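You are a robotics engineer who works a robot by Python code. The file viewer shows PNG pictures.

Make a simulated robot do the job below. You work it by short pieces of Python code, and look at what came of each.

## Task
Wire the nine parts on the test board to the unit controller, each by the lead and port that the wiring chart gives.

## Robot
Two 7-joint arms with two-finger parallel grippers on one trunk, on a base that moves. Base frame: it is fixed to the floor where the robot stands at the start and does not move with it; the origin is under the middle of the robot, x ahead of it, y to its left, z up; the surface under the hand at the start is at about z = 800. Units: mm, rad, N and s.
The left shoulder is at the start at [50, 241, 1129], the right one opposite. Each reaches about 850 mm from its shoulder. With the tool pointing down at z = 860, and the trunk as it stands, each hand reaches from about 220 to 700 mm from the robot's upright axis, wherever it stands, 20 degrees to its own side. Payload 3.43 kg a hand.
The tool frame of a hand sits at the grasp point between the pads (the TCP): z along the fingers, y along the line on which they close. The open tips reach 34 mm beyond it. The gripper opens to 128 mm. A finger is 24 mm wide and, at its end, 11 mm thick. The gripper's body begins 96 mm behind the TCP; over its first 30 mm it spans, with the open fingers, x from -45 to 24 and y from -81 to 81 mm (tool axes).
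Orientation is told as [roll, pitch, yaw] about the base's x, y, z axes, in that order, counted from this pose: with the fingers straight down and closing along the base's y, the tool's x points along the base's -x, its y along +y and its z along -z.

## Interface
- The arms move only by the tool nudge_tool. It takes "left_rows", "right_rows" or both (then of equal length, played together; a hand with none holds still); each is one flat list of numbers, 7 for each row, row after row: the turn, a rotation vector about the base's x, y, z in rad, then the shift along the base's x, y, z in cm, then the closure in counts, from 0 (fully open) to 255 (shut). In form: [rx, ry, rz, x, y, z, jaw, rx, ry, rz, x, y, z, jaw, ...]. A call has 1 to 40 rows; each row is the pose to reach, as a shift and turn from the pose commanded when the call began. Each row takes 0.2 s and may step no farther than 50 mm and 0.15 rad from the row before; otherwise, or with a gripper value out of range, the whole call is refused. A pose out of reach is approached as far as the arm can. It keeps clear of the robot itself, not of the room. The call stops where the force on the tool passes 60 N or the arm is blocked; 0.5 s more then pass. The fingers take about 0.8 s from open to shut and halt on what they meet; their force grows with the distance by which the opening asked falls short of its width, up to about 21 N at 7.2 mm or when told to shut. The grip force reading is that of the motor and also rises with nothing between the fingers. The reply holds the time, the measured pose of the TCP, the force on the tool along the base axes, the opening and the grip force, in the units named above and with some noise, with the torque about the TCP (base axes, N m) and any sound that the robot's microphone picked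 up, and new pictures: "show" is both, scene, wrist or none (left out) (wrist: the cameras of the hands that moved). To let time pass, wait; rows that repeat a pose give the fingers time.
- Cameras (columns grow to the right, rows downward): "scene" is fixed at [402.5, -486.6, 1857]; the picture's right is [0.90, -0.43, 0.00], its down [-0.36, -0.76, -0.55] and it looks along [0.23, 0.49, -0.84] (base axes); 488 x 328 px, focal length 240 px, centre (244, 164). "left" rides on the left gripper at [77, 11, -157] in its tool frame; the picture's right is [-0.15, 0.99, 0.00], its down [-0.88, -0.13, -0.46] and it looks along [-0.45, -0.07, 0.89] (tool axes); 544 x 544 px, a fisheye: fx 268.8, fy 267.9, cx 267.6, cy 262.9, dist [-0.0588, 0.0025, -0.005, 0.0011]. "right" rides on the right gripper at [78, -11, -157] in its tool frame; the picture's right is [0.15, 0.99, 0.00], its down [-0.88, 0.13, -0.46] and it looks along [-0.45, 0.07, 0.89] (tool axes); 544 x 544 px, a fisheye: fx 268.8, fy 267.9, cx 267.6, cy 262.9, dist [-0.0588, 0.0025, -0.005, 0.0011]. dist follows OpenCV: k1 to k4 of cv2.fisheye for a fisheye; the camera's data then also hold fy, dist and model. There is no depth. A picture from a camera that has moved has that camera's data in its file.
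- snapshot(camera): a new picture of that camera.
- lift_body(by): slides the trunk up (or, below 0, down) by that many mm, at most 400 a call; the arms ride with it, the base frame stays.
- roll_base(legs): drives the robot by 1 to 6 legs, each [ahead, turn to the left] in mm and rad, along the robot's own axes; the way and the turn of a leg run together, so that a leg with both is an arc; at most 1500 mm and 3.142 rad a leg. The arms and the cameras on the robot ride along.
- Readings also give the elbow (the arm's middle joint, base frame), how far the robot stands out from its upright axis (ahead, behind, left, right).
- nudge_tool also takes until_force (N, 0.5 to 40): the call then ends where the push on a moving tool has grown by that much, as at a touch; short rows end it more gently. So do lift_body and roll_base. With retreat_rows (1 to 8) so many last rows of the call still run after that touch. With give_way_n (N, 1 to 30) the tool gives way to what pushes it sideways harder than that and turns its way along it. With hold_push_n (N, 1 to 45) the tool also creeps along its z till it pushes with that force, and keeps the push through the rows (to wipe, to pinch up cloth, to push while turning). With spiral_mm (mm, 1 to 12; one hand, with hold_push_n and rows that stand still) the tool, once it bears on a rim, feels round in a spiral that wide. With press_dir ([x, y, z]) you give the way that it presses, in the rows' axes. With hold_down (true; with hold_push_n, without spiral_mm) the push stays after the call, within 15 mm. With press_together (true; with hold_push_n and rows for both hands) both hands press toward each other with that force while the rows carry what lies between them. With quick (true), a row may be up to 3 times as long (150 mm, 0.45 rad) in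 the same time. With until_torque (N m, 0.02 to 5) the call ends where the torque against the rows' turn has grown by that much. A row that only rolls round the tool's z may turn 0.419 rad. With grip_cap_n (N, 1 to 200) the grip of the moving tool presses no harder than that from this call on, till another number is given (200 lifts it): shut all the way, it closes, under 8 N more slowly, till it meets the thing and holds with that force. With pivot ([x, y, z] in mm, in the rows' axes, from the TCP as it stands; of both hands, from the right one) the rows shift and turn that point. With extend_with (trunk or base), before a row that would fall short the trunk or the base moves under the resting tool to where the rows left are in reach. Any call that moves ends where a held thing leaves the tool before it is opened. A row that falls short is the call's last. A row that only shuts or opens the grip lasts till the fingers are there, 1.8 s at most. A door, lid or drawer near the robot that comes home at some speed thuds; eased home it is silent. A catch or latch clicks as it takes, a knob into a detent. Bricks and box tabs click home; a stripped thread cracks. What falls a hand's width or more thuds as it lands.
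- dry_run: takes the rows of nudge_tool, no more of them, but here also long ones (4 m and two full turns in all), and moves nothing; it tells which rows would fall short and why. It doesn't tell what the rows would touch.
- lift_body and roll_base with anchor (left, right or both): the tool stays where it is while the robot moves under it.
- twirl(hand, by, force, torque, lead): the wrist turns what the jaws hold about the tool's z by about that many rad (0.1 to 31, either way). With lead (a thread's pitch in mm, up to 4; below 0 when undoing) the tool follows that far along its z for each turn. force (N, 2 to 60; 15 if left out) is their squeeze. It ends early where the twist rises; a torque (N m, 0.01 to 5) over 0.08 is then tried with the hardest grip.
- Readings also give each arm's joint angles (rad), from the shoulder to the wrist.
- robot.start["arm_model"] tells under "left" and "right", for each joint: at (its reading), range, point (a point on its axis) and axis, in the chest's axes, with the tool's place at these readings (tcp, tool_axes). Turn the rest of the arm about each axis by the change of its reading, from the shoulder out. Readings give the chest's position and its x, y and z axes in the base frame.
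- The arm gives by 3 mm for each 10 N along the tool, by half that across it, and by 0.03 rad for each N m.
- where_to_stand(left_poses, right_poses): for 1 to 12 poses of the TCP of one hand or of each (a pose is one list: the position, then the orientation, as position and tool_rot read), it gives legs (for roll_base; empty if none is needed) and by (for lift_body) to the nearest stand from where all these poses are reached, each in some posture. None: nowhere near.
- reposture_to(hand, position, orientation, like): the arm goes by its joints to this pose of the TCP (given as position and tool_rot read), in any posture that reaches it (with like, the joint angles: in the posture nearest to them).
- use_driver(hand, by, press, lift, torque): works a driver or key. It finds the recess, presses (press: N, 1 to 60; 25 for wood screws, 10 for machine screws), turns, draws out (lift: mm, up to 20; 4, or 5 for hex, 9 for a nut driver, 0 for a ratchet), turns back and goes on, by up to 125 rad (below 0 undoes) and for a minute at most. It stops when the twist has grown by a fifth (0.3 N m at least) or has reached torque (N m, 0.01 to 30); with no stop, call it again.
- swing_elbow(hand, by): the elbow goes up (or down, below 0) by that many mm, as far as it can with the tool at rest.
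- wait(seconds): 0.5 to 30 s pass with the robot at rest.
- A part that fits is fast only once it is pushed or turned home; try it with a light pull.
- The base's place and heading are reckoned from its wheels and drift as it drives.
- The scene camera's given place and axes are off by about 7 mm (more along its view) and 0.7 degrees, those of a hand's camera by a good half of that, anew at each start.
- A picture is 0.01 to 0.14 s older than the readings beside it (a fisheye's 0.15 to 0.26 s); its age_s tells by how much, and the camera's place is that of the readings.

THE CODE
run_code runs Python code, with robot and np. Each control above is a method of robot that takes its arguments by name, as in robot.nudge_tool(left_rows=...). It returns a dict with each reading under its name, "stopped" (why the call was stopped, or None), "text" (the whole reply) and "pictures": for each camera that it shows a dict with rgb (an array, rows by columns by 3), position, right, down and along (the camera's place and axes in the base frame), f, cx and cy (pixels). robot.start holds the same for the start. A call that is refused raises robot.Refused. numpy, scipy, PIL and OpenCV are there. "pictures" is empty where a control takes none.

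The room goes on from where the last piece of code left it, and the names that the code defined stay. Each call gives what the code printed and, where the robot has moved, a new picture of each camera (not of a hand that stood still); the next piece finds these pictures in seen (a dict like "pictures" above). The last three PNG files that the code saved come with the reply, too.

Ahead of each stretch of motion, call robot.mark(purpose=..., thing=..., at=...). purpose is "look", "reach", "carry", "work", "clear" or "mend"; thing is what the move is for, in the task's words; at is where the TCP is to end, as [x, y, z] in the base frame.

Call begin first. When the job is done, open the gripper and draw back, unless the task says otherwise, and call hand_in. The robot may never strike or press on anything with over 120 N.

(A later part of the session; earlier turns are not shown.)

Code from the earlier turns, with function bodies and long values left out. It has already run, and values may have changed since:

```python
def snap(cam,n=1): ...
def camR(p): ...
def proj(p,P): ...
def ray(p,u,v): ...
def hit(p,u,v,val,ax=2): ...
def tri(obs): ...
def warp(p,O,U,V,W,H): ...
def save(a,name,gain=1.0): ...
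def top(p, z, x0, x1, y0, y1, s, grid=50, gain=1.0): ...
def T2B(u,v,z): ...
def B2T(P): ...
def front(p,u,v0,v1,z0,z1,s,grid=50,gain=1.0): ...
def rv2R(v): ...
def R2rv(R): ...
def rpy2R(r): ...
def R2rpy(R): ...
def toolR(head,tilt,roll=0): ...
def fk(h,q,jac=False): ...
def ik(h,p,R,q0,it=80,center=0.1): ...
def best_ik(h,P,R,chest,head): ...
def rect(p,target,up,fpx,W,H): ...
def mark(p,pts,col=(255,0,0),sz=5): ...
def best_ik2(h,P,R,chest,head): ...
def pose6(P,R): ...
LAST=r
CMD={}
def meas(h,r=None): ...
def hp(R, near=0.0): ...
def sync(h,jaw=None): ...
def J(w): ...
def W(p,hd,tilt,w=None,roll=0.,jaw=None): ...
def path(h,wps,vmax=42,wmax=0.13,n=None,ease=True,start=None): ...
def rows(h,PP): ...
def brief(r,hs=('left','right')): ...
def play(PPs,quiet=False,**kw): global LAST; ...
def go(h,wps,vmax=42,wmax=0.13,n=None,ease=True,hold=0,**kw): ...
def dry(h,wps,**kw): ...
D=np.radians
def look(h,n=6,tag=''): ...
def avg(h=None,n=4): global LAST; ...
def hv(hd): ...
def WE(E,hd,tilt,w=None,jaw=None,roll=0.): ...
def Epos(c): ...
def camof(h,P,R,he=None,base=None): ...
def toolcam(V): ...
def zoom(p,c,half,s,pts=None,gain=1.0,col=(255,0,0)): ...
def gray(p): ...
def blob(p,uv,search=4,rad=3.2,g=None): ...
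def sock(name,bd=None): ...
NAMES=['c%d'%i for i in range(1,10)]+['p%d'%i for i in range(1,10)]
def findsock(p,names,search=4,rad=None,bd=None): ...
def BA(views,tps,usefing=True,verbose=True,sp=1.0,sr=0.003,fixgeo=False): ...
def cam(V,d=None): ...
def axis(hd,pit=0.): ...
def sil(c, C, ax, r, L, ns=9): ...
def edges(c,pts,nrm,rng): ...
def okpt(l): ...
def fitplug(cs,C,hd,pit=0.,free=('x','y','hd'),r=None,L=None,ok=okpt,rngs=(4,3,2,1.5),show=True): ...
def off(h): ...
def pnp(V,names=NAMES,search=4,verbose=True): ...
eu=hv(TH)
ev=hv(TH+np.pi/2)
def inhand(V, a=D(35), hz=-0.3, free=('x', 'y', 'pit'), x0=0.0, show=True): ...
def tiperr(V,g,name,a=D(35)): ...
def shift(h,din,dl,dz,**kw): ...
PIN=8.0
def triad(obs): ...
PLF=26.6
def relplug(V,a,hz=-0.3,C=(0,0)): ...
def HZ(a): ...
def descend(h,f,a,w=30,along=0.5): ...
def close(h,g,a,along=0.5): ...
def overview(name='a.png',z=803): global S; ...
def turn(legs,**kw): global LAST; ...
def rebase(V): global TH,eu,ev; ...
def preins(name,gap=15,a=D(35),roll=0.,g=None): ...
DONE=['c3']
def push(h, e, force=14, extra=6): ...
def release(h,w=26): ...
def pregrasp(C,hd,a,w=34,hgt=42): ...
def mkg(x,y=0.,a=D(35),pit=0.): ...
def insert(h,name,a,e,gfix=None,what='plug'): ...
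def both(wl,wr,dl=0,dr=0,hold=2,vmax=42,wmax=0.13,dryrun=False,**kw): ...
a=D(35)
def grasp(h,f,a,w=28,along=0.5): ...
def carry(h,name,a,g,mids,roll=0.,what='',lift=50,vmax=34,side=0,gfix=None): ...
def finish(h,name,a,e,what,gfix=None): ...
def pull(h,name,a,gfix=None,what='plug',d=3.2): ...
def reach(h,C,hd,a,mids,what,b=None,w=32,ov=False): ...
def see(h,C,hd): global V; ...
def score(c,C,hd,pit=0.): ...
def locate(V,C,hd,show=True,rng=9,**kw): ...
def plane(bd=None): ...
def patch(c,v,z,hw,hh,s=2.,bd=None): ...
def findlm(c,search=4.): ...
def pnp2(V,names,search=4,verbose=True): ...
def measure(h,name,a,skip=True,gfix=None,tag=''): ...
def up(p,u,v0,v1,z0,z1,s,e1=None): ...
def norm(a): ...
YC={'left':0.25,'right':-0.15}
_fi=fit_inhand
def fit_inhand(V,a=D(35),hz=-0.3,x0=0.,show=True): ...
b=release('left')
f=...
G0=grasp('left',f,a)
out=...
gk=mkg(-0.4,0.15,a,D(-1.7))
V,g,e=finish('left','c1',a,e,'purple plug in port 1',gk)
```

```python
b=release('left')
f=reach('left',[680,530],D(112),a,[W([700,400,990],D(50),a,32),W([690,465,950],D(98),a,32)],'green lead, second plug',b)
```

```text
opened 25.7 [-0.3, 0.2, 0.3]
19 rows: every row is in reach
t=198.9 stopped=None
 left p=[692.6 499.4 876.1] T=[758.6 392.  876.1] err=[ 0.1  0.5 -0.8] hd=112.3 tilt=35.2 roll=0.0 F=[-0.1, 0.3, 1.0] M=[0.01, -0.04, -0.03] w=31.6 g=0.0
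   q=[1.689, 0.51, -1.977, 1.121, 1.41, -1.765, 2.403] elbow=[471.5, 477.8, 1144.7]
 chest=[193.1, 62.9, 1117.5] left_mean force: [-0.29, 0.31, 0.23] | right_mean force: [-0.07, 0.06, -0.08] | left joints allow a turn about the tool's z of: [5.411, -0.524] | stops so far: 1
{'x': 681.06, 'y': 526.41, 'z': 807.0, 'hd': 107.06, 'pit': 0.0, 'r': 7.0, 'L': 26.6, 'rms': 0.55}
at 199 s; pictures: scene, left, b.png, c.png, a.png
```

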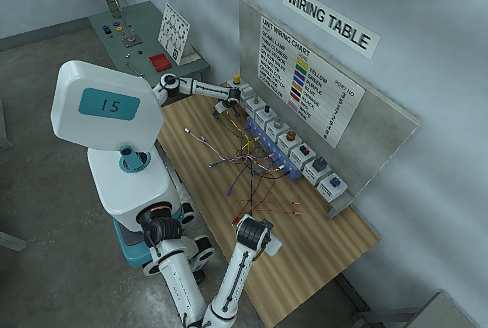

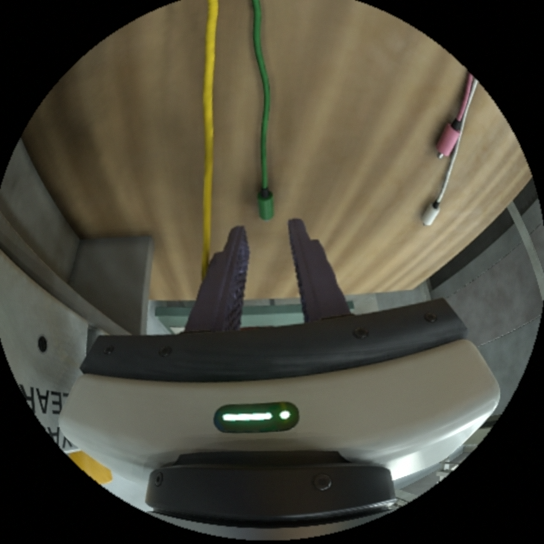

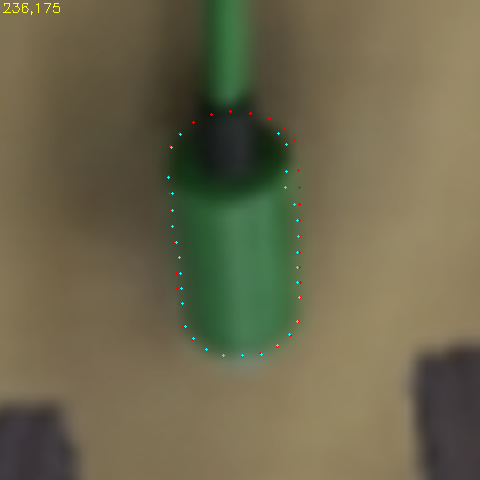

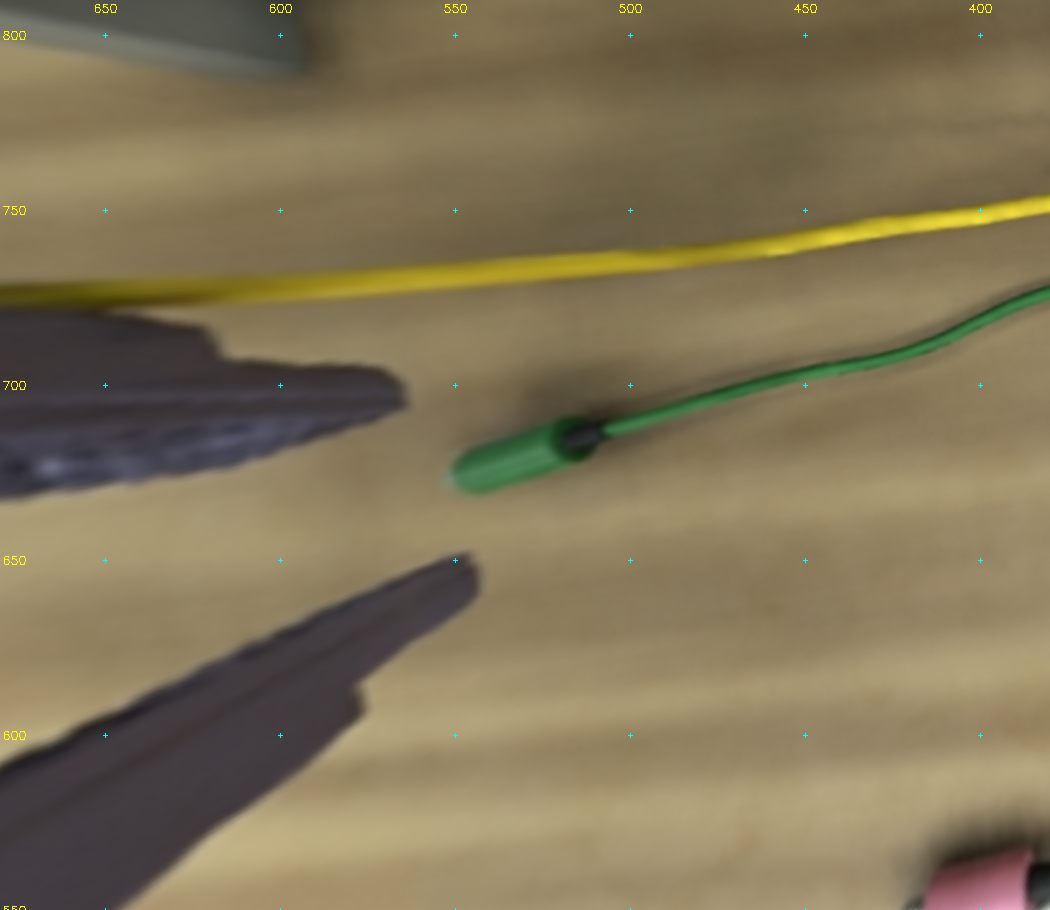

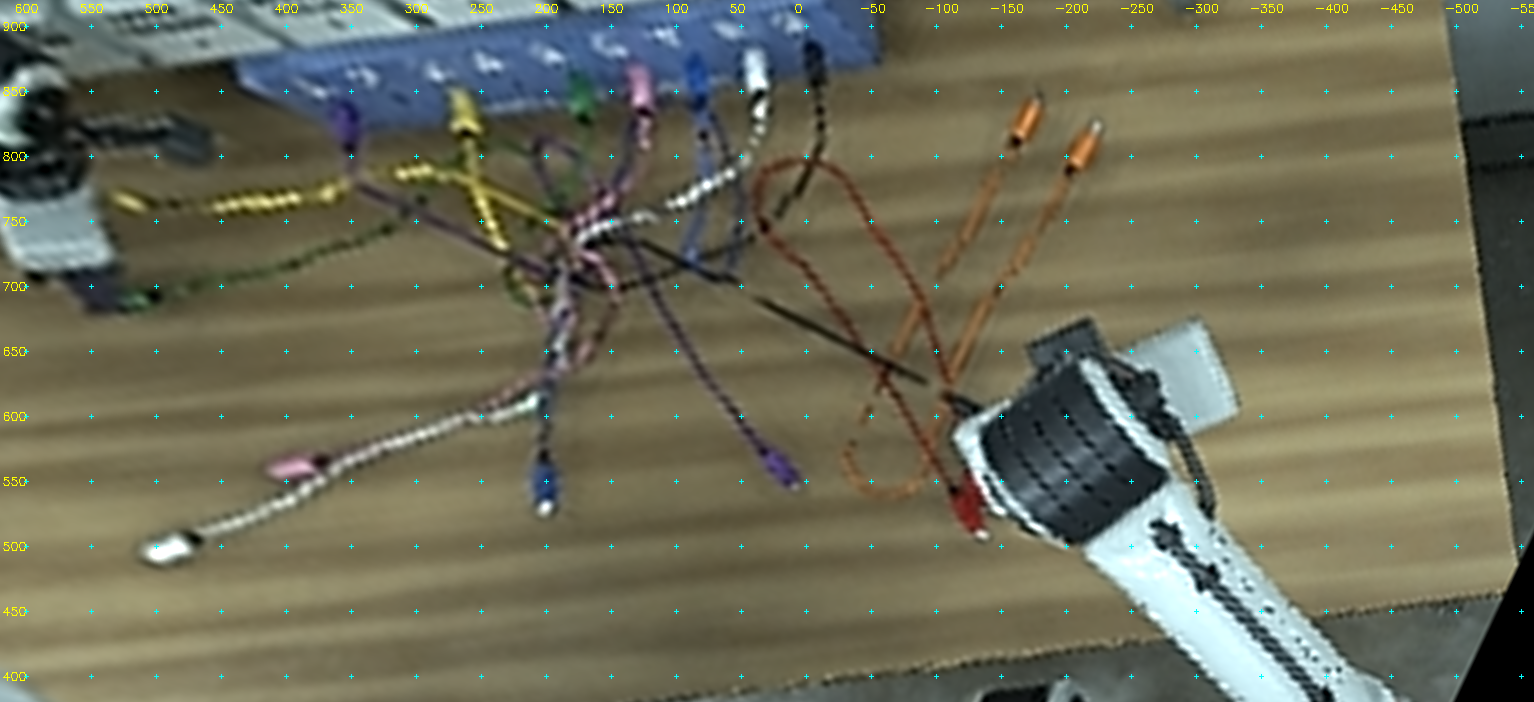

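```python
def gpts(h):
    sg=1 if h=='left' else -1; P=[]
    for x in (-45,-10,24):
        for y in np.linspace(-81,81,9):
            for z in (-96,-111,-126,-145): P.append([x,y,z])
    for dx in (-22,22):
        for dy in (-22,22):
            for dz in (0,-35): P.append([78+dx,11*sg+dy,-157+dz])
    for z in (-160,-200,-236,-280):
        for t in np.linspace(0,2*np.pi,10)[:-1]: P.append([52*np.cos(t),52*np.sin(t),z])
    return np.array(P,float)
GP={h:gpts(h) for h in ('left','right')}
def clear(h,PP,target=None):
    best={}
    def upd(k,d,i):
        if k not in best or d<best[k][0]: best[k]=(round(float(d),1),i)
    for i,p in enumerate(PP):
        R=toolR(*p[3:6]); w=128*(1-p[6]/255); w=max(w,14)
        F=np.array([[x,s*(w/2+t),z] for x in(-12,12) for s in(-1,1) for z,t in((34,0),(34,9),(12,11),(12,20),(-20,24),(-60,28))])
        for nm,Q in (('body',GP[h]),('fing',F)):
            X=Q@R.T+p[:3]-sock('c5'); u=X@eu; v=X@ev; z=X[:,2]+845.6
            du=np.where(z<1003,-u,np.where(z<1065,15-u,115-u)); dv=np.abs(v)-455
            upd(nm+'-board',np.min(np.maximum(du,dv)),i)
            if nm=='body': upd('body-table',z.min()-800,i)
            for n in DONE:
                if n==target: continue
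                s=sock(n)-sock('c5'); d=np.sqrt(np.maximum(0,-37-u)**2+(v-s@ev)**2+(X[:,2]-s[2])**2)-7
                if d.min()<25: upd(nm+'-'+n,d.min(),i)
    return best
def dry(h,wps,target=None,**kw):
    PP=path(h,wps,**kw)
    if len(PP)>40: PP=path(h,wps,n=40,ease=False)
    t=dict(robot.dry_run(**{h+'_rows':rows(h,PP)})); cl=clear(h,path(h,wps,n=80,ease=False),target or (DONE[-1] if np.linalg.norm(Epos(CMD[h])-sock(DONE[-1]))<25 else None))
    print(len(PP),'rows:',t['text'],'| clearance',cl)
    if any(d<(5 if k.startswith('body') else 1) for k,(d,i) in cl.items() if k!='fing-board'): t['text']='too near'; print('TOO NEAR')
    return t
t=dry('left',[WE(f['C'],f['hd'],a,28)])
assert 'every row' in t['text']
G0=grasp('left',f,a)
if G0:
    out=carry('left','p2',a,G0,[W([650,490,950],D(80),a,jaw=255),W([660,460,1000],D(35),a,jaw=255)],what='green lead to the yarn clearer')
    overview()
```

```text
4 rows: every row is in reach | clearance {'body-board': (-1.5, 0), 'body-table': (99.7, 79), 'fing-board': (48.2, 0), 'body-p1': (16.1, 59)}
TOO NEAR
Traceback (most recent call last):
  File "code63", line 39, in <module>
    assert 'every row' in t['text']
           ^^^^^^^^^^^^^^^^^^^^^^^^
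AssertionError
at 199 s; pictures: scene
```

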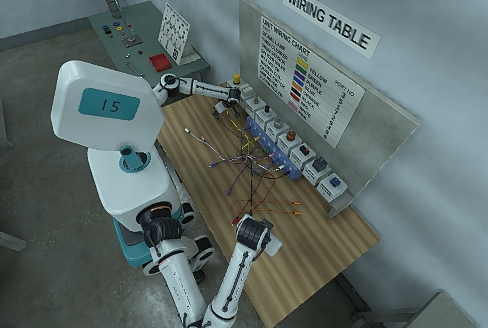

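```python
f2=dict(f); f2['hd']=D(105.5)
Eg=np.r_[f['C'][:2],807.6]
for nm,p in [('now',CMD['left']),('mid',WE(Eg+[0,0,15]-1.5*hv(f2['hd']),f2['hd'],a,28)),('grasp',WE(Eg,f2['hd'],a,28))]: print(nm,clear('left',[p]))
print(LAST['left_mean force'],LAST['left_torque'])
G0=grasp('left',f2,a)
```

```text
now {'body-board': (-1.6, 0), 'body-table': (141.7, 0), 'fing-board': (48.1, 0)}
mid {'body-board': (13.0, 0), 'body-table': (115.3, 0), 'body-p1': (19.4, 0), 'fing-board': (58.8, 0)}
grasp {'body-board': (13.2, 0), 'body-table': (100.3, 0), 'body-p1': (20.4, 0), 'fing-board': (59.0, 0)}
[-0.29, 0.31, 0.23] [0.01, -0.04, -0.03]
t=202.6 stopped=stopped in row 9 (left hand): the force on the tool changed by as much as was asked; the commanded pose now lies on the row's line, as far along as the tool got
 left p=[687.5 510.  835.1] T=[755.1 403.2 835.1] err=[1.4 1.9 3.2] hd=105.6 tilt=35.2 roll=-0.2 F=[-0.6, 0.4, 0.8] M=[0.03, 0.01, -0.02] w=27.8 g=0.1
   q=[1.632, 0.567, -1.995, 1.216, 1.326, -1.662, 2.381] elbow=[461.9, 492.5, 1129.1]
 chest=[193.2, 62.9, 1117.5] left joints allow a turn about the tool's z of: [5.411, -0.698] | stops so far: 1 | stopped in row 9 (left hand): the force on the tool changed by as much as was asked; the commanded pose now lies on the row's line, as far along as the tool got
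{'x': -1.15, 'y': 0.76, 'z': -0.28, 'hd': 0.3, 'pit': 0.0, 'r': 7.0, 'L': 26.6, 'rms': 0.56}
E [682.3 528.8 807.2] aim [680.9 526.9 807.6]
t=203.9 stopped=None
 left p=[687.4 510.  835.1] T=[755.  403.2 835.1] err=[-0.1  0.   0. ] hd=105.6 tilt=35.2 roll=-0.2 F=[0.4, -0.8, 0.0] M=[0.01, -0.02, 0.03] w=12.5 g=21.2
   q=[1.632, 0.567, -1.995, 1.218, 1.326, -1.662, 2.381] elbow=[464.1, 494.9, 1126.9]
 chest=[193.2, 62.9, 1117.5] left_mean force: [0.01, -0.06, 0.0] | right_mean force: [-0.01, -0.27, 0.2] | left joints allow a turn about the tool's z of: [5.411, -0.698] | stops so far: 1
in hand {'x': -1.12, 'y': 0.49, 'z': -0.28, 'hd': 0.0, 'pit': -0.84, 'rms': 0.28} tip [20.88  0.49 -0.6 ]
at 204 s; pictures: scene, left, b.png
```

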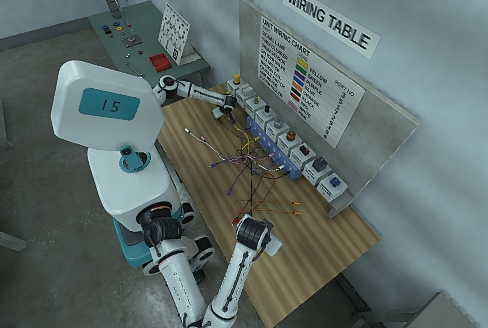

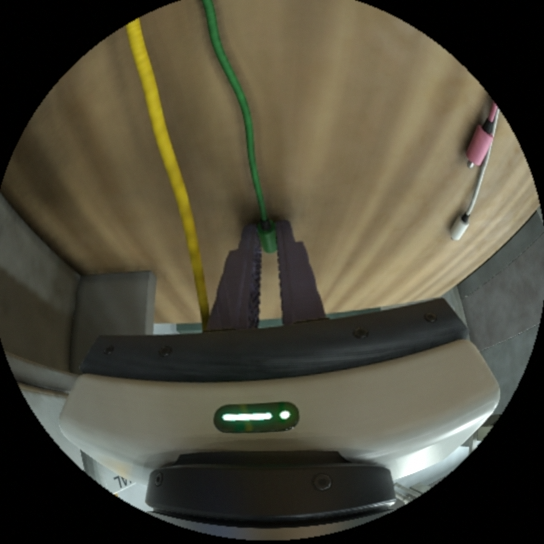

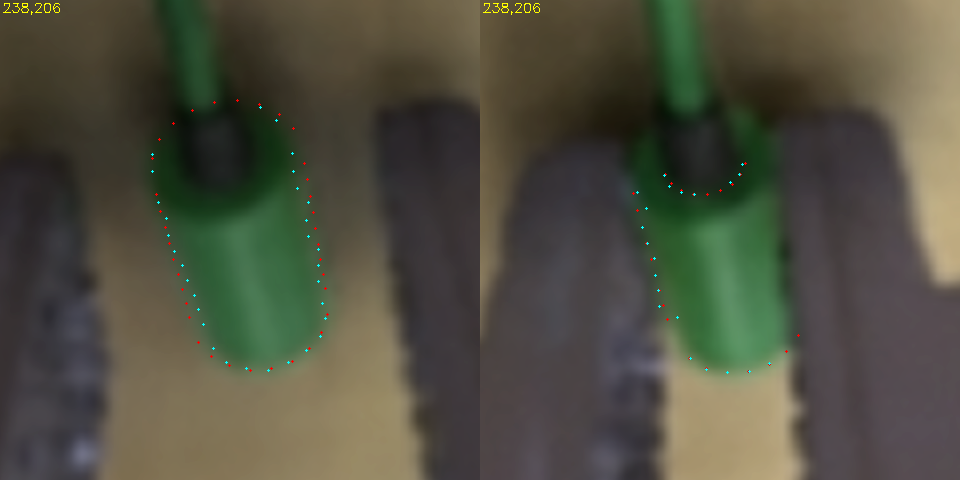

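```python
def carry(h,name,a,g,mids,roll=0.,what='',lift=50,vmax=34,side=0,gfix=None,updxy=None):
    c0=CMD[h].copy(); up=c0.copy(); up[2]+=lift; up[:2]+=0.12*(mids[0][:2]-c0[:2])*min(1,100/np.linalg.norm(mids[0][:2]-c0[:2])) if updxy is None else updxy
    g0=mkg(g['x'],0,a)
    m2=preins(name,55,a,roll,g0); m2[2]+=20; m2[:3]+=side*ev
    wps=[up]+mids+[m2,preins(name,26,a,roll,g0),preins(name,12,a,roll,g0)]
    t=dry(h,wps+[preins(name,-17,a,roll,g0)],vmax=vmax,target=name)
    if 'every row is in reach' not in t['text']: return None
    robot.mark(purpose='carry',thing=what,at=[float(x) for x in preins(name,-PIN,a,roll)[:3]])
    r=go(h,wps,vmax=vmax,hold=2)
    V,g,e=measure(h,name,a,skip=False,gfix=gfix)
    c=cam(V); im=zoom(c,(268,245),60,8,proj(c,[sock(n) for n in NAMES]),1.3)
    if 'im' in g: im=np.hstack([im,np.vstack([g['im'],g['im']*0])])
    save(im,'c.png'); return V,g,e
out=carry('left','p2',a,G0,[W([640,490,960],D(78),a,jaw=255),W([660,465,1000],D(35),a,jaw=255)],what='green lead to the yarn clearer',updxy=np.array([-22,-6]))
overview()
```

```text
20 rows: every row is in reach | clearance {'body-board': (15.3, 0), 'body-table': (107.8, 0), 'body-p1': (16.3, 0), 'fing-board': (-5.9, 79)}
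t=208.2 stopped=None
 left p=[750.  437.8 978.3] T=[806.3 322.6 978.3] err=[-1.  -0.2 -1.5] hd=8.7 tilt=35.1 roll=-0.4 F=[-0.7, -0.6, -0.4] M=[-0.03, 0.04, 0.02] w=12.5 g=21.3
   q=[1.939, 0.974, -1.887, 1.751, 1.311, -1.103, 0.888] elbow=[359.4, 579.4, 1181.2]
 chest=[193.2, 62.9, 1117.9] left_mean force: [0.34, 0.29, 0.33] | right_mean force: [0.19, -0.04, -0.17] | left joints allow a turn about the tool's z of: [3.84, -2.094] | stops so far: 1
in hand {'x': -1.41, 'y': 0.02, 'z': -0.28, 'hd': 0.0, 'pit': -1.22, 'rms': 0.37} tip [20.59  0.02 -0.75]
 marks c2 c4 p2 p3 p4 p5 p6 d1 l1 d2 d3 d4 l4 d5 l5 d6 d7 t0 rms 0.38 dv [-0.391  0.572  0.337  0.002  0.002 -0.001]
tip - socket (in, left, up) [-13.56   0.75  -1.56] axis yaw/pitch deg [ 0.1 -1.2]
at 208 s; pictures: scene, left, c.png, a.png
```

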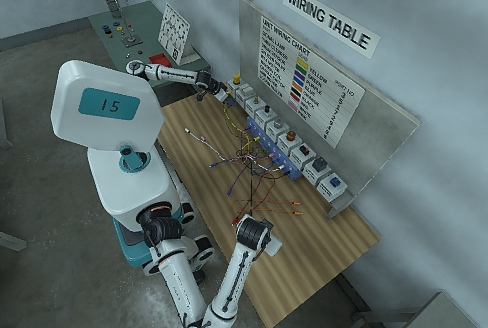

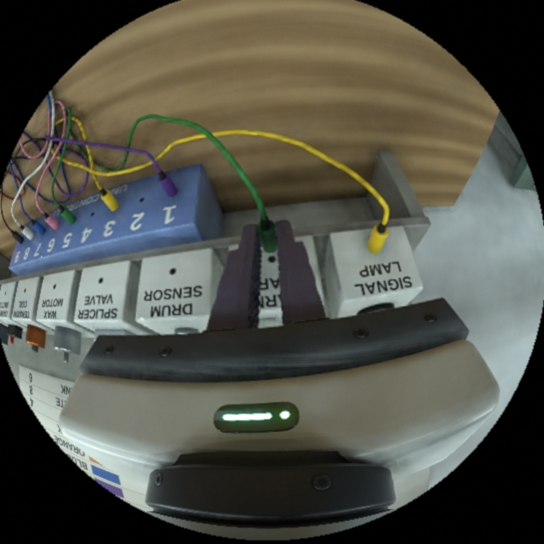

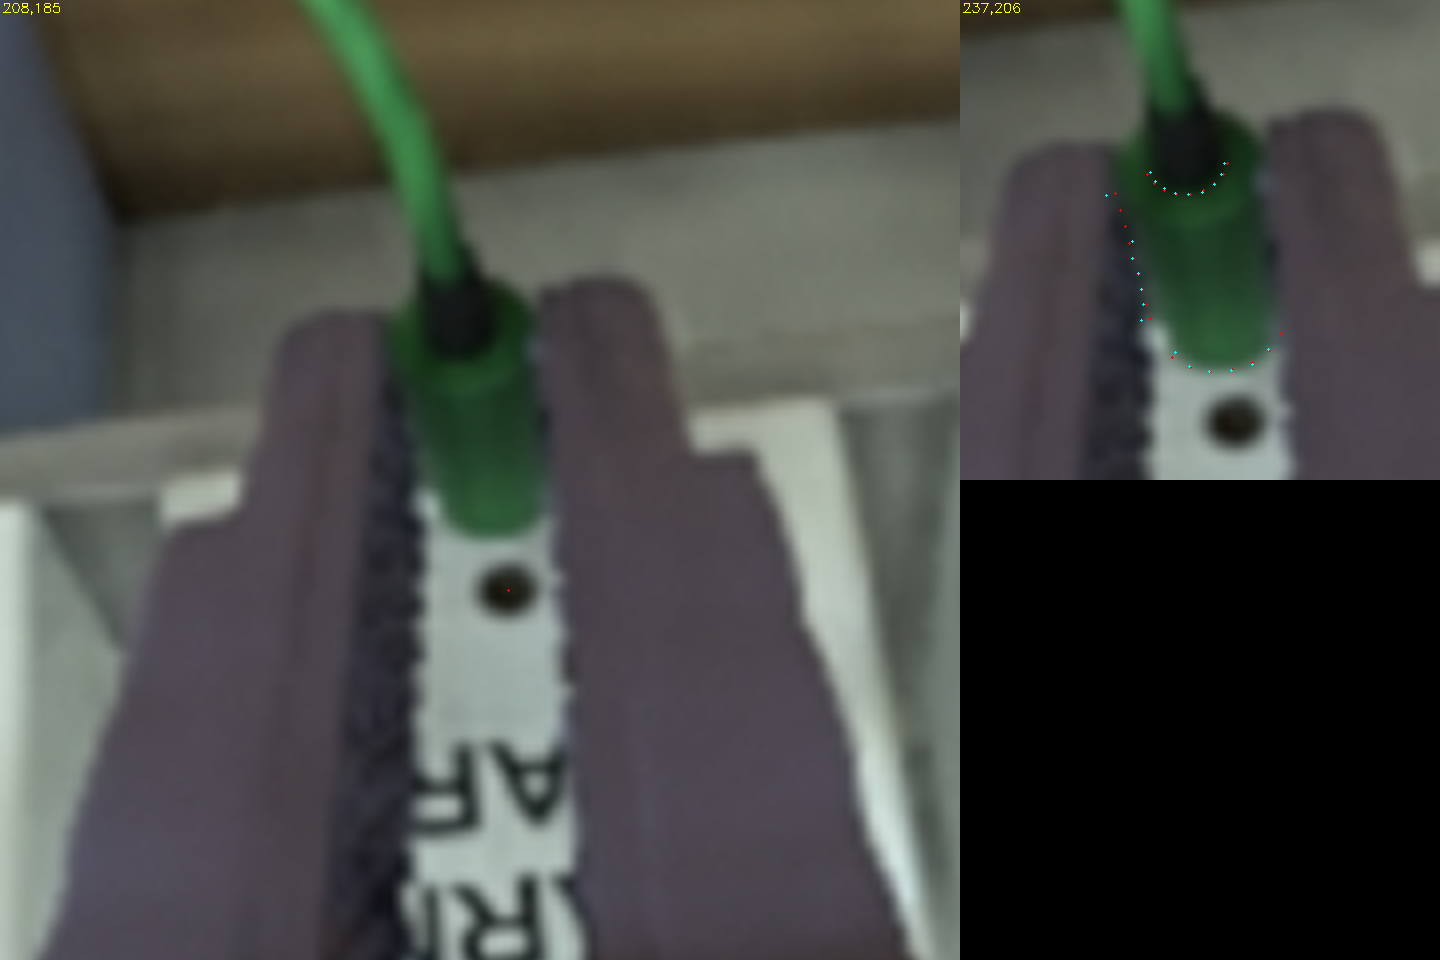

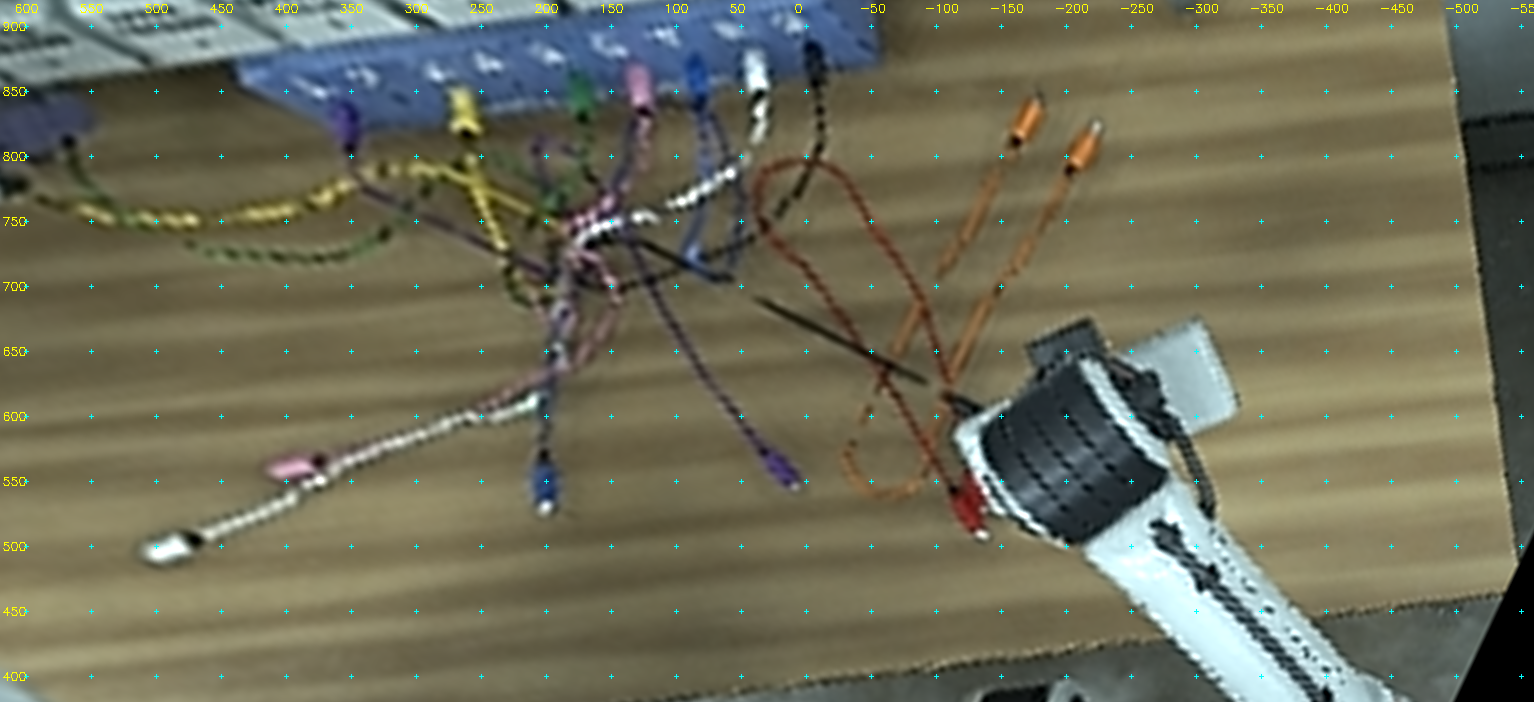

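```python
V,g,e=out
V,g,e=finish('left','p2',a,e,'green plug in the yarn clearer')
VP=look('right',8,'parked'); save(top(cam(VP),806,480,800,-260,260,2.8,gain=1.15),'a.png')
```

```text
in hand {'x': -0.89, 'y': -0.04, 'z': -0.28, 'hd': 0.0, 'pit': 0.13, 'rms': 0.53} tip [21.11 -0.04 -0.23]
 marks c2 c4 p3 p4 p5 p6 d1 l1 d2 d3 d4 l4 d5 d6 d7 t0 rms 0.42 dv [ 1.035 -0.823  0.364  0.002 -0.    -0.   ]
tip - socket (in, left, up) [-1.93  0.23  1.35] axis yaw/pitch deg [0.2 0.3]
t=212.4 stopped=stopped in row 12 (left hand): the force on the tool changed by as much as was asked; the commanded pose now lies on the row's line, as far along as the tool got
 left p=[771.  440.4 980.1] T=[827.4 322.1 980.1] err=[-8.6 -0.9 -0.1] hd=8.7 tilt=34.3 roll=-0.2 F=[-2.9, 0.0, 0.4] M=[0.05, 0.1, 0.05] w=12.4 g=20.9
   q=[1.911, 0.916, -1.864, 1.639, 1.353, -1.1, 0.822] elbow=[374.1, 565.7, 1181.2]
 chest=[193.0, 62.9, 1117.9] left joints allow a turn about the tool's z of: [3.84, -2.094] | heard: snap | stops so far: 1 | stopped in row 12 (left hand): the force on the tool changed by as much as was asked; the commanded pose now lies on the row's line, as far along as the tool got
in hand {'x': -1.15, 'y': -0.66, 'z': -0.28, 'hd': 0.0, 'pit': -0.24, 'rms': 0.64} tip [20.85 -0.66 -0.38]
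 marks c2 c4 p3 p4 p5 p6 l1 d2 d3 d4 l4 d5 d6 d7 t0 rms 0.25 dv [-0.083  0.412  0.043 -0.    -0.    -0.004]
tip - socket (in, left, up) [ 7.76 -0.15 -0.21] axis yaw/pitch deg [-0. -1.]
pull: force along pin 3.1 N, side 1.0, up -2.0 []
in hand {'x': -1.18, 'y': -0.97, 'z': -0.28, 'hd': 0.0, 'pit': -1.09, 'rms': 0.6} tip [20.82 -0.97 -0.7 ]
 marks c2 c4 p3 p4 p5 p6 d1 l1 d2 d3 d4 l4 d5 d6 d7 t0 rms 0.40 dv [-0.     0.322  0.048  0.002  0.001 -0.002]
tip - socket (in, left, up) [ 7.75 -0.2  -0.31] axis yaw/pitch deg [-0.  -1.1]
DONE ['c3', 'p1', 'c9', 'c7', 'c6', 'c8', 'c5', 'c1', 'p2']
at 214 s; pictures: scene, left, c.png, a.png
```

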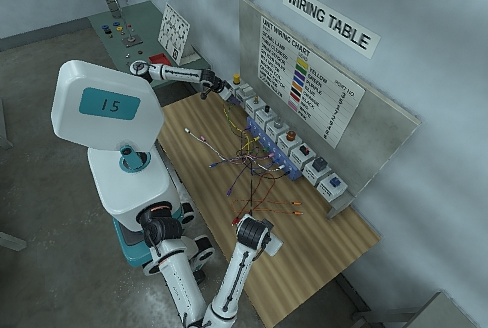

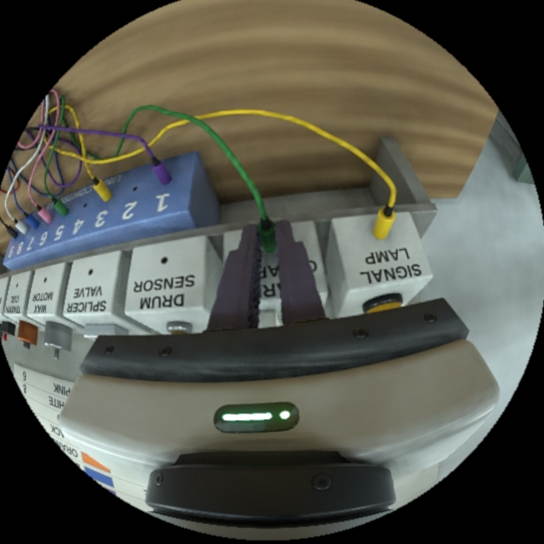

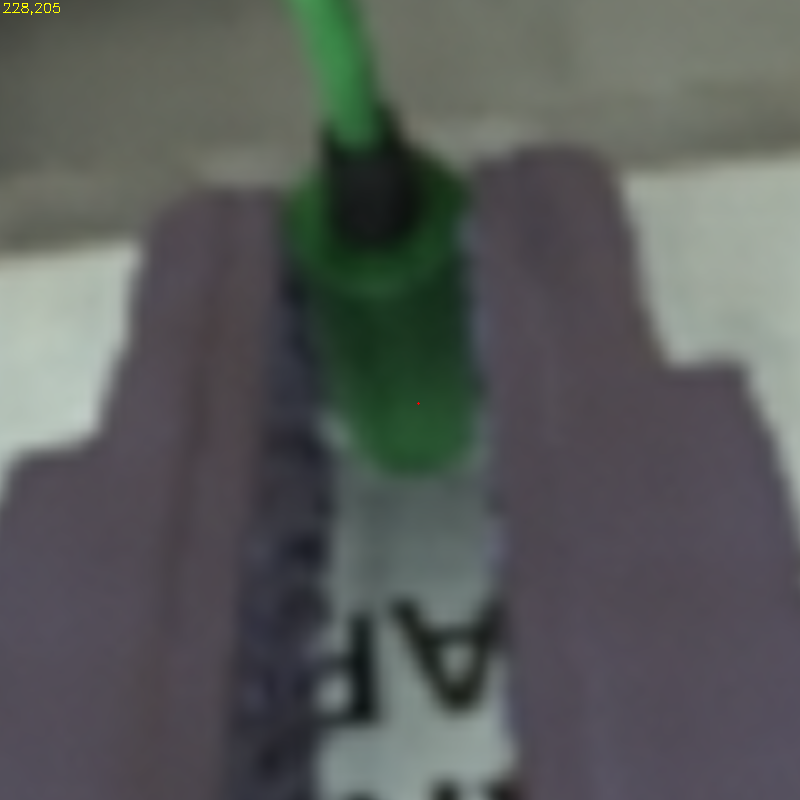

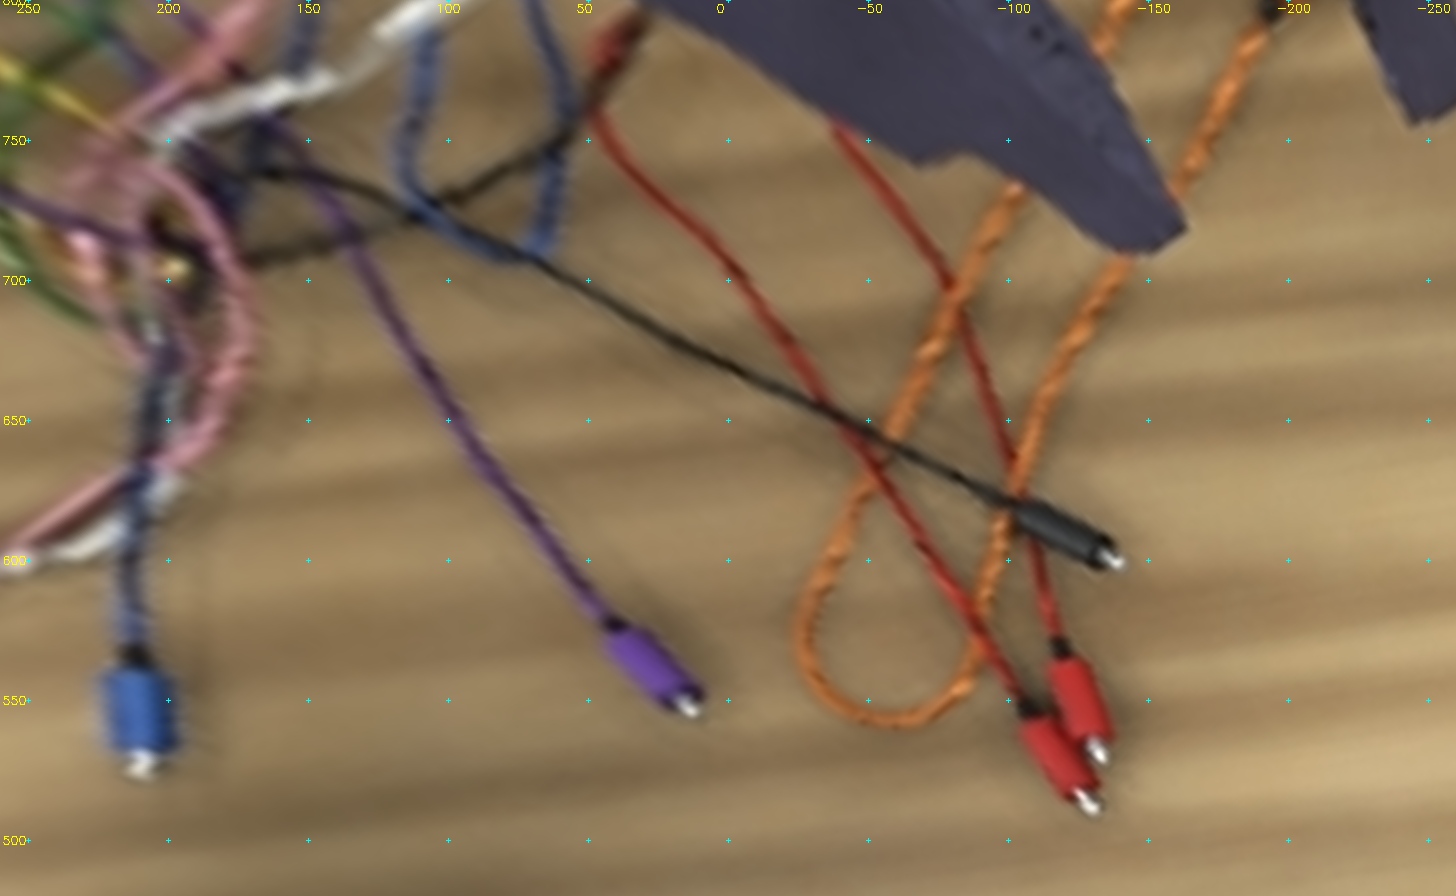

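```python
b=release('left')
f=reach('left',[609,-123],D(-118),a,[W([665,300,1050],D(-15),D(32),30),W([630,20,980],D(-90),D(33),28)],'black lead, second plug',b,w=26)
if f:
    VP=look('right',8,'parked')
    f3=fitplug([cam(V),cam(VP)],f['C']+[0,0,2],f['hd'],D(-6),free=('x','y','z','hd','pit'),L=PLF,rngs=(2.5,2,1.5))
    save(f3['im'],'b.png',1.3); save(top(cam(V),806,540,680,-190,-40,7,grid=10,gain=1.2),'c.png')
```

```text
opened 26.6 [0.6, 0.3, -0.9]
23 rows: every row is in reach | clearance {'body-board': (114.2, 74), 'body-table': (99.7, 79), 'fing-board': (8.2, 0)}
t=219.3 stopped=None
 left p=[623.2 -93.7 876.3] T=[ 602.6 -184.4  876.3] err=[-1.5 -0.3 -0.6] hd=-118.1 tilt=35.0 roll=-0.2 F=[-0.1, 0.2, -0.7] M=[-0.01, -0.01, -0.02] w=26.6 g=0.1
   q=[1.452, -0.175, -1.553, 0.99, 2.0, -1.243, -1.126] elbow=[517.2, 272.9, 1083.8]
 chest=[193.3, 62.9, 1118.1] left_mean force: [0.09, -0.39, 0.08] | right_mean force: [0.3, 0.06, -0.04] | left joints allow a turn about the tool's z of: [1.92, -4.363] | stops so far: 1
{'x': 609.05, 'y': -121.34, 'z': 807.0, 'hd': -119.01, 'pit': 0.0, 'r': 7.0, 'L': 26.6, 'rms': 0.65}
{'x': 608.34, 'y': -121.77, 'z': 807.09, 'hd': -116.82, 'pit': -4.73, 'r': 7.0, 'L': 26.6, 'rms': 0.61}
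at 219 s; pictures: scene, left, a.png, b.png, c.png
```

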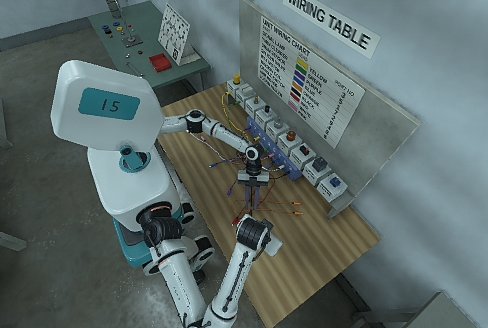

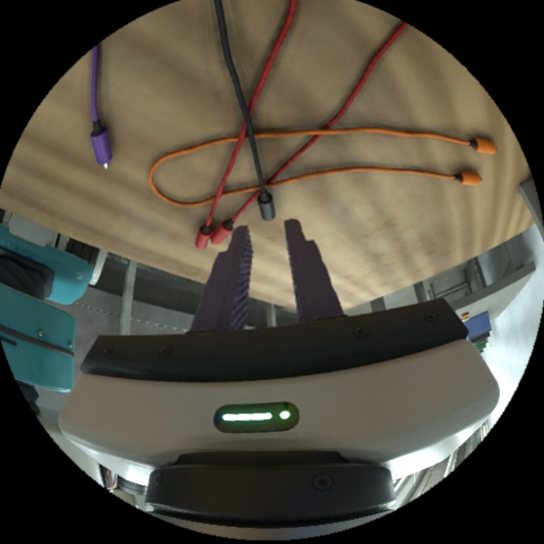

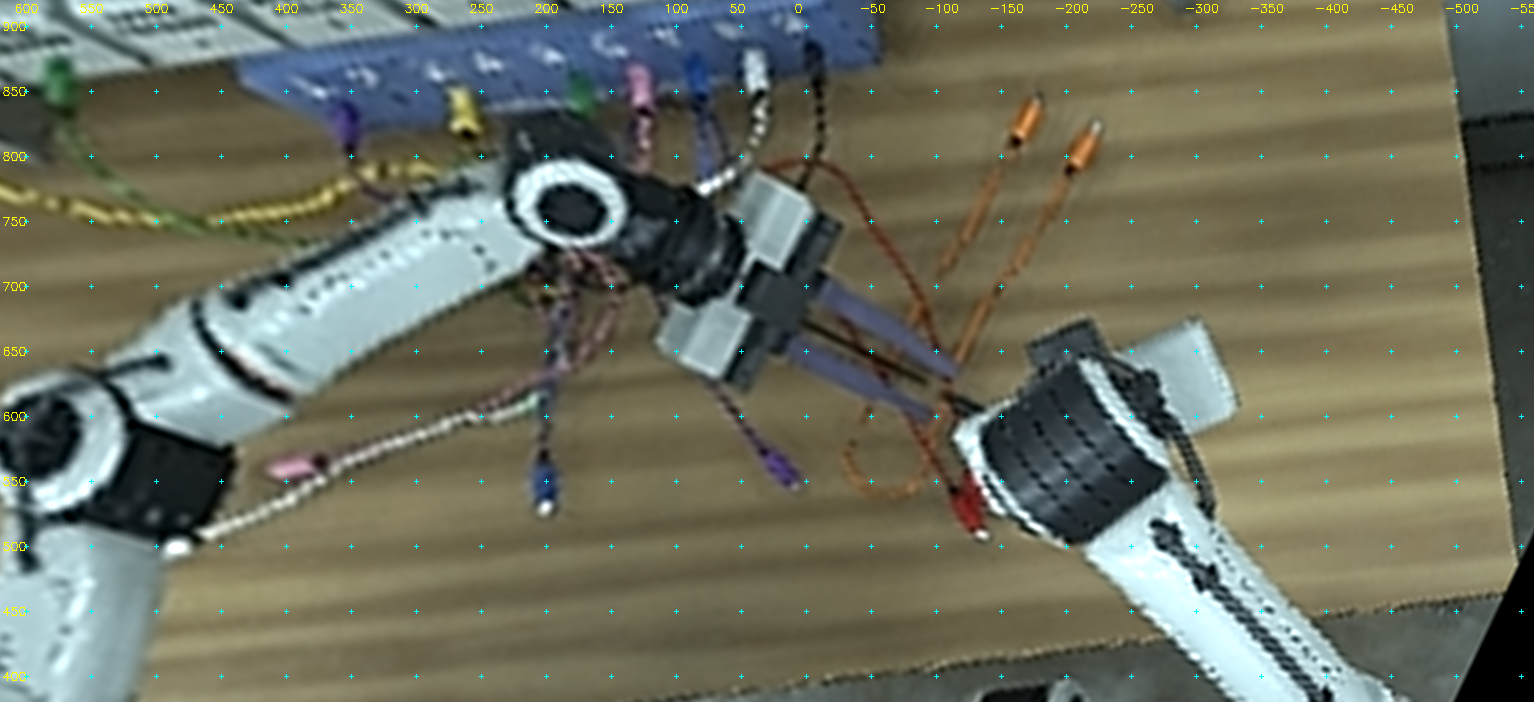

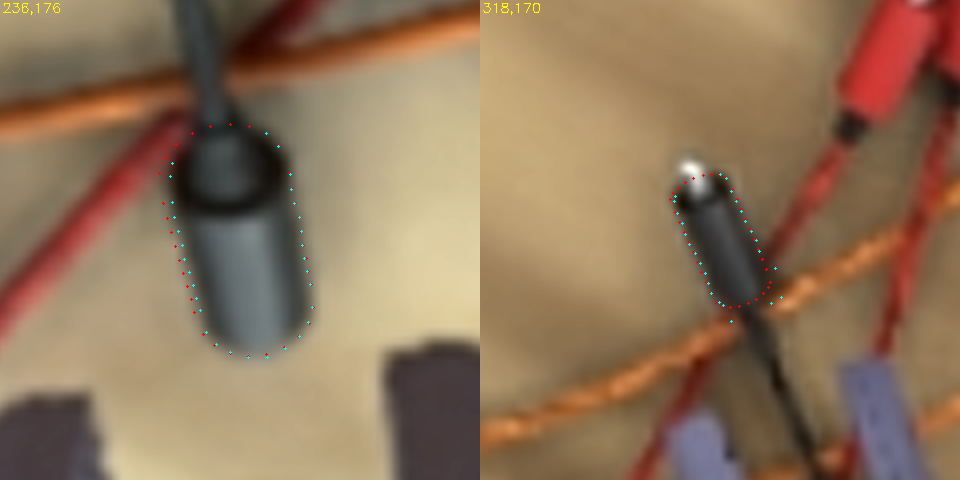

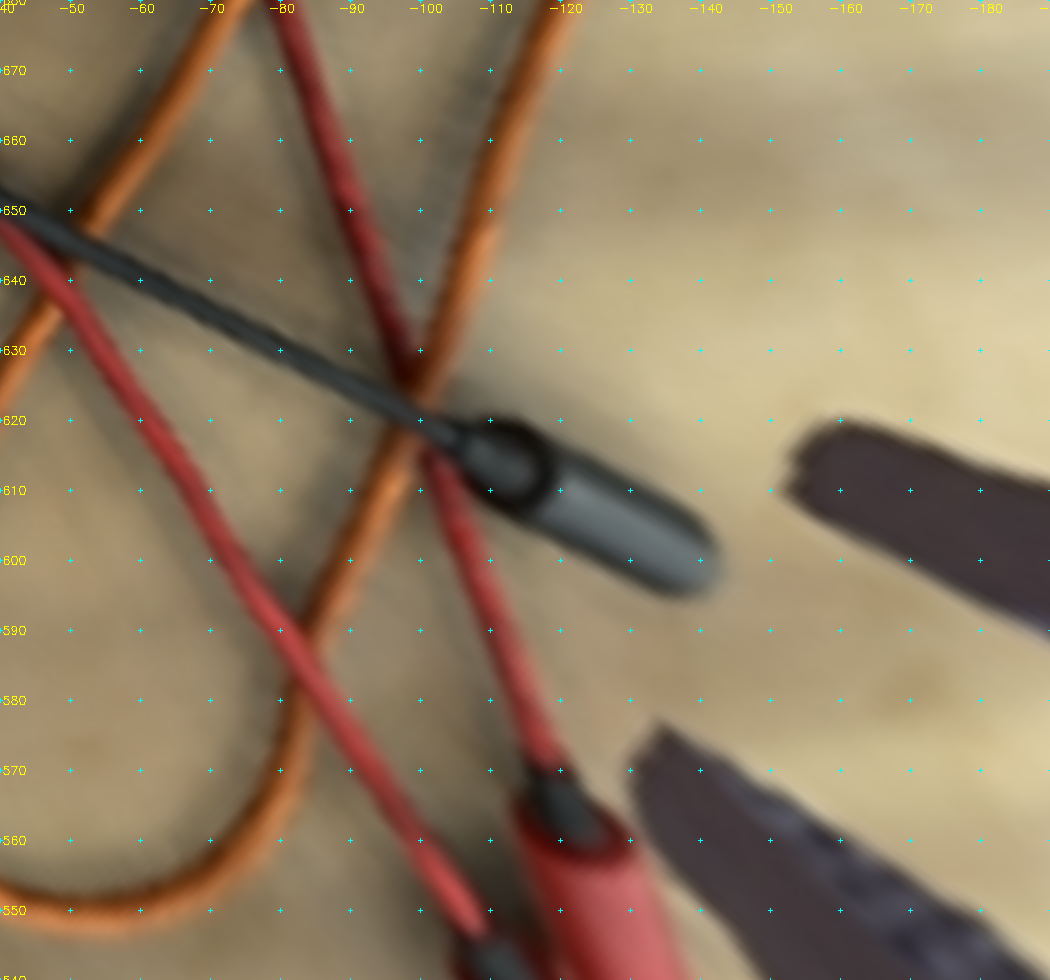

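```python
f2=dict(f3); f2['hd']=D(-117.5)
Vt,g=descend('left',f2,a,w=24,along=14.)
print('finger corner z',Epos(CMD['left'])[2]-12*np.sin(a))
if Epos(CMD['left'])[2]-12*np.sin(a)<801.5:
    c=CMD['left'].copy(); c[:3]=WE(np.r_[f3['C'][:2],Epos(c)[2]+0.3]+0.3*hv(c[3]),c[3],a,24)[:3]
    r=go('left',[c],vmax=5,hold=2)
    Vt=look('left',6,'kA'); VP=look('right',6,'parked')
    Rt=toolR(0,a); cc=camof('left',-34*Rt[:,2],Rt,base=Vt)
    g=fitplug([cc],[0,0,HZ(a)+0.6],0.,D(-4),free=('x','y','hd','pit'),L=PLF)
    save(np.hstack([g['im'],zoom(VP,proj(cam(VP),f3['C']),30,8)]),'b.png',1.3); save(zoom(Vt,(268,235),50,9,gain=1.3),'c.png')
```

```text
t=223.0 stopped=stopped in row 8 (left hand): the force on the tool changed by as much as was asked; the commanded pose now lies on the row's line, as far along as the tool got
 left p=[ 610.7 -118.2  835.5] T=[ 586.6 -206.8  835.5] err=[-0.2 -1.3  3.6] hd=-117.4 tilt=35.2 roll=-0.5 F=[0.4, -0.4, 1.9] M=[0.02, 0.03, -0.02] w=24.3 g=0.1
   q=[1.37, -0.234, -1.587, 0.948, 1.941, -1.175, -1.115] elbow=[510.9, 254.4, 1057.8]
 chest=[193.2, 62.9, 1118.1] left joints allow a turn about the tool's z of: [1.92, -4.189] | stops so far: 1 | stopped in row 8 (left hand): the force on the tool changed by as much as was asked; the commanded pose now lies on the row's line, as far along as the tool got
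{'x': 8.76, 'y': 3.28, 'z': -0.28, 'hd': -14.22, 'pit': 0.0, 'r': 7.0, 'L': 26.6, 'rms': 0.37}
E [ 601.7 -135.5  807.6] aim [ 601.9 -134.2  807.6]
finger corner z 800.7659132579618
t=224.5 stopped=None
 left p=[ 617.  -104.1  835.6] T=[ 595.  -193.8  835.6] err=[-0.2  0.6 -0.2] hd=-117.4 tilt=35.2 roll=-0.5 F=[0.5, -0.1, 0.3] M=[-0.01, -0.03, 0.03] w=24.7 g=0.0
   q=[1.368, -0.202, -1.576, 0.962, 1.941, -1.189, -1.133] elbow=[515.0, 264.0, 1057.5]
 chest=[193.2, 62.9, 1118.1] left_mean force: [-0.1, -0.4, 0.11] | right_mean force: [0.25, 0.08, 0.07] | left joints allow a turn about the tool's z of: [1.745, -4.363] | stops so far: 1
{'x': -6.54, 'y': 3.48, 'z': 0.32, 'hd': -0.35, 'pit': -15.8, 'r': 7.0, 'L': 26.6, 'rms': 0.41}
at 225 s; pictures: scene, left, b.png, c.png
```

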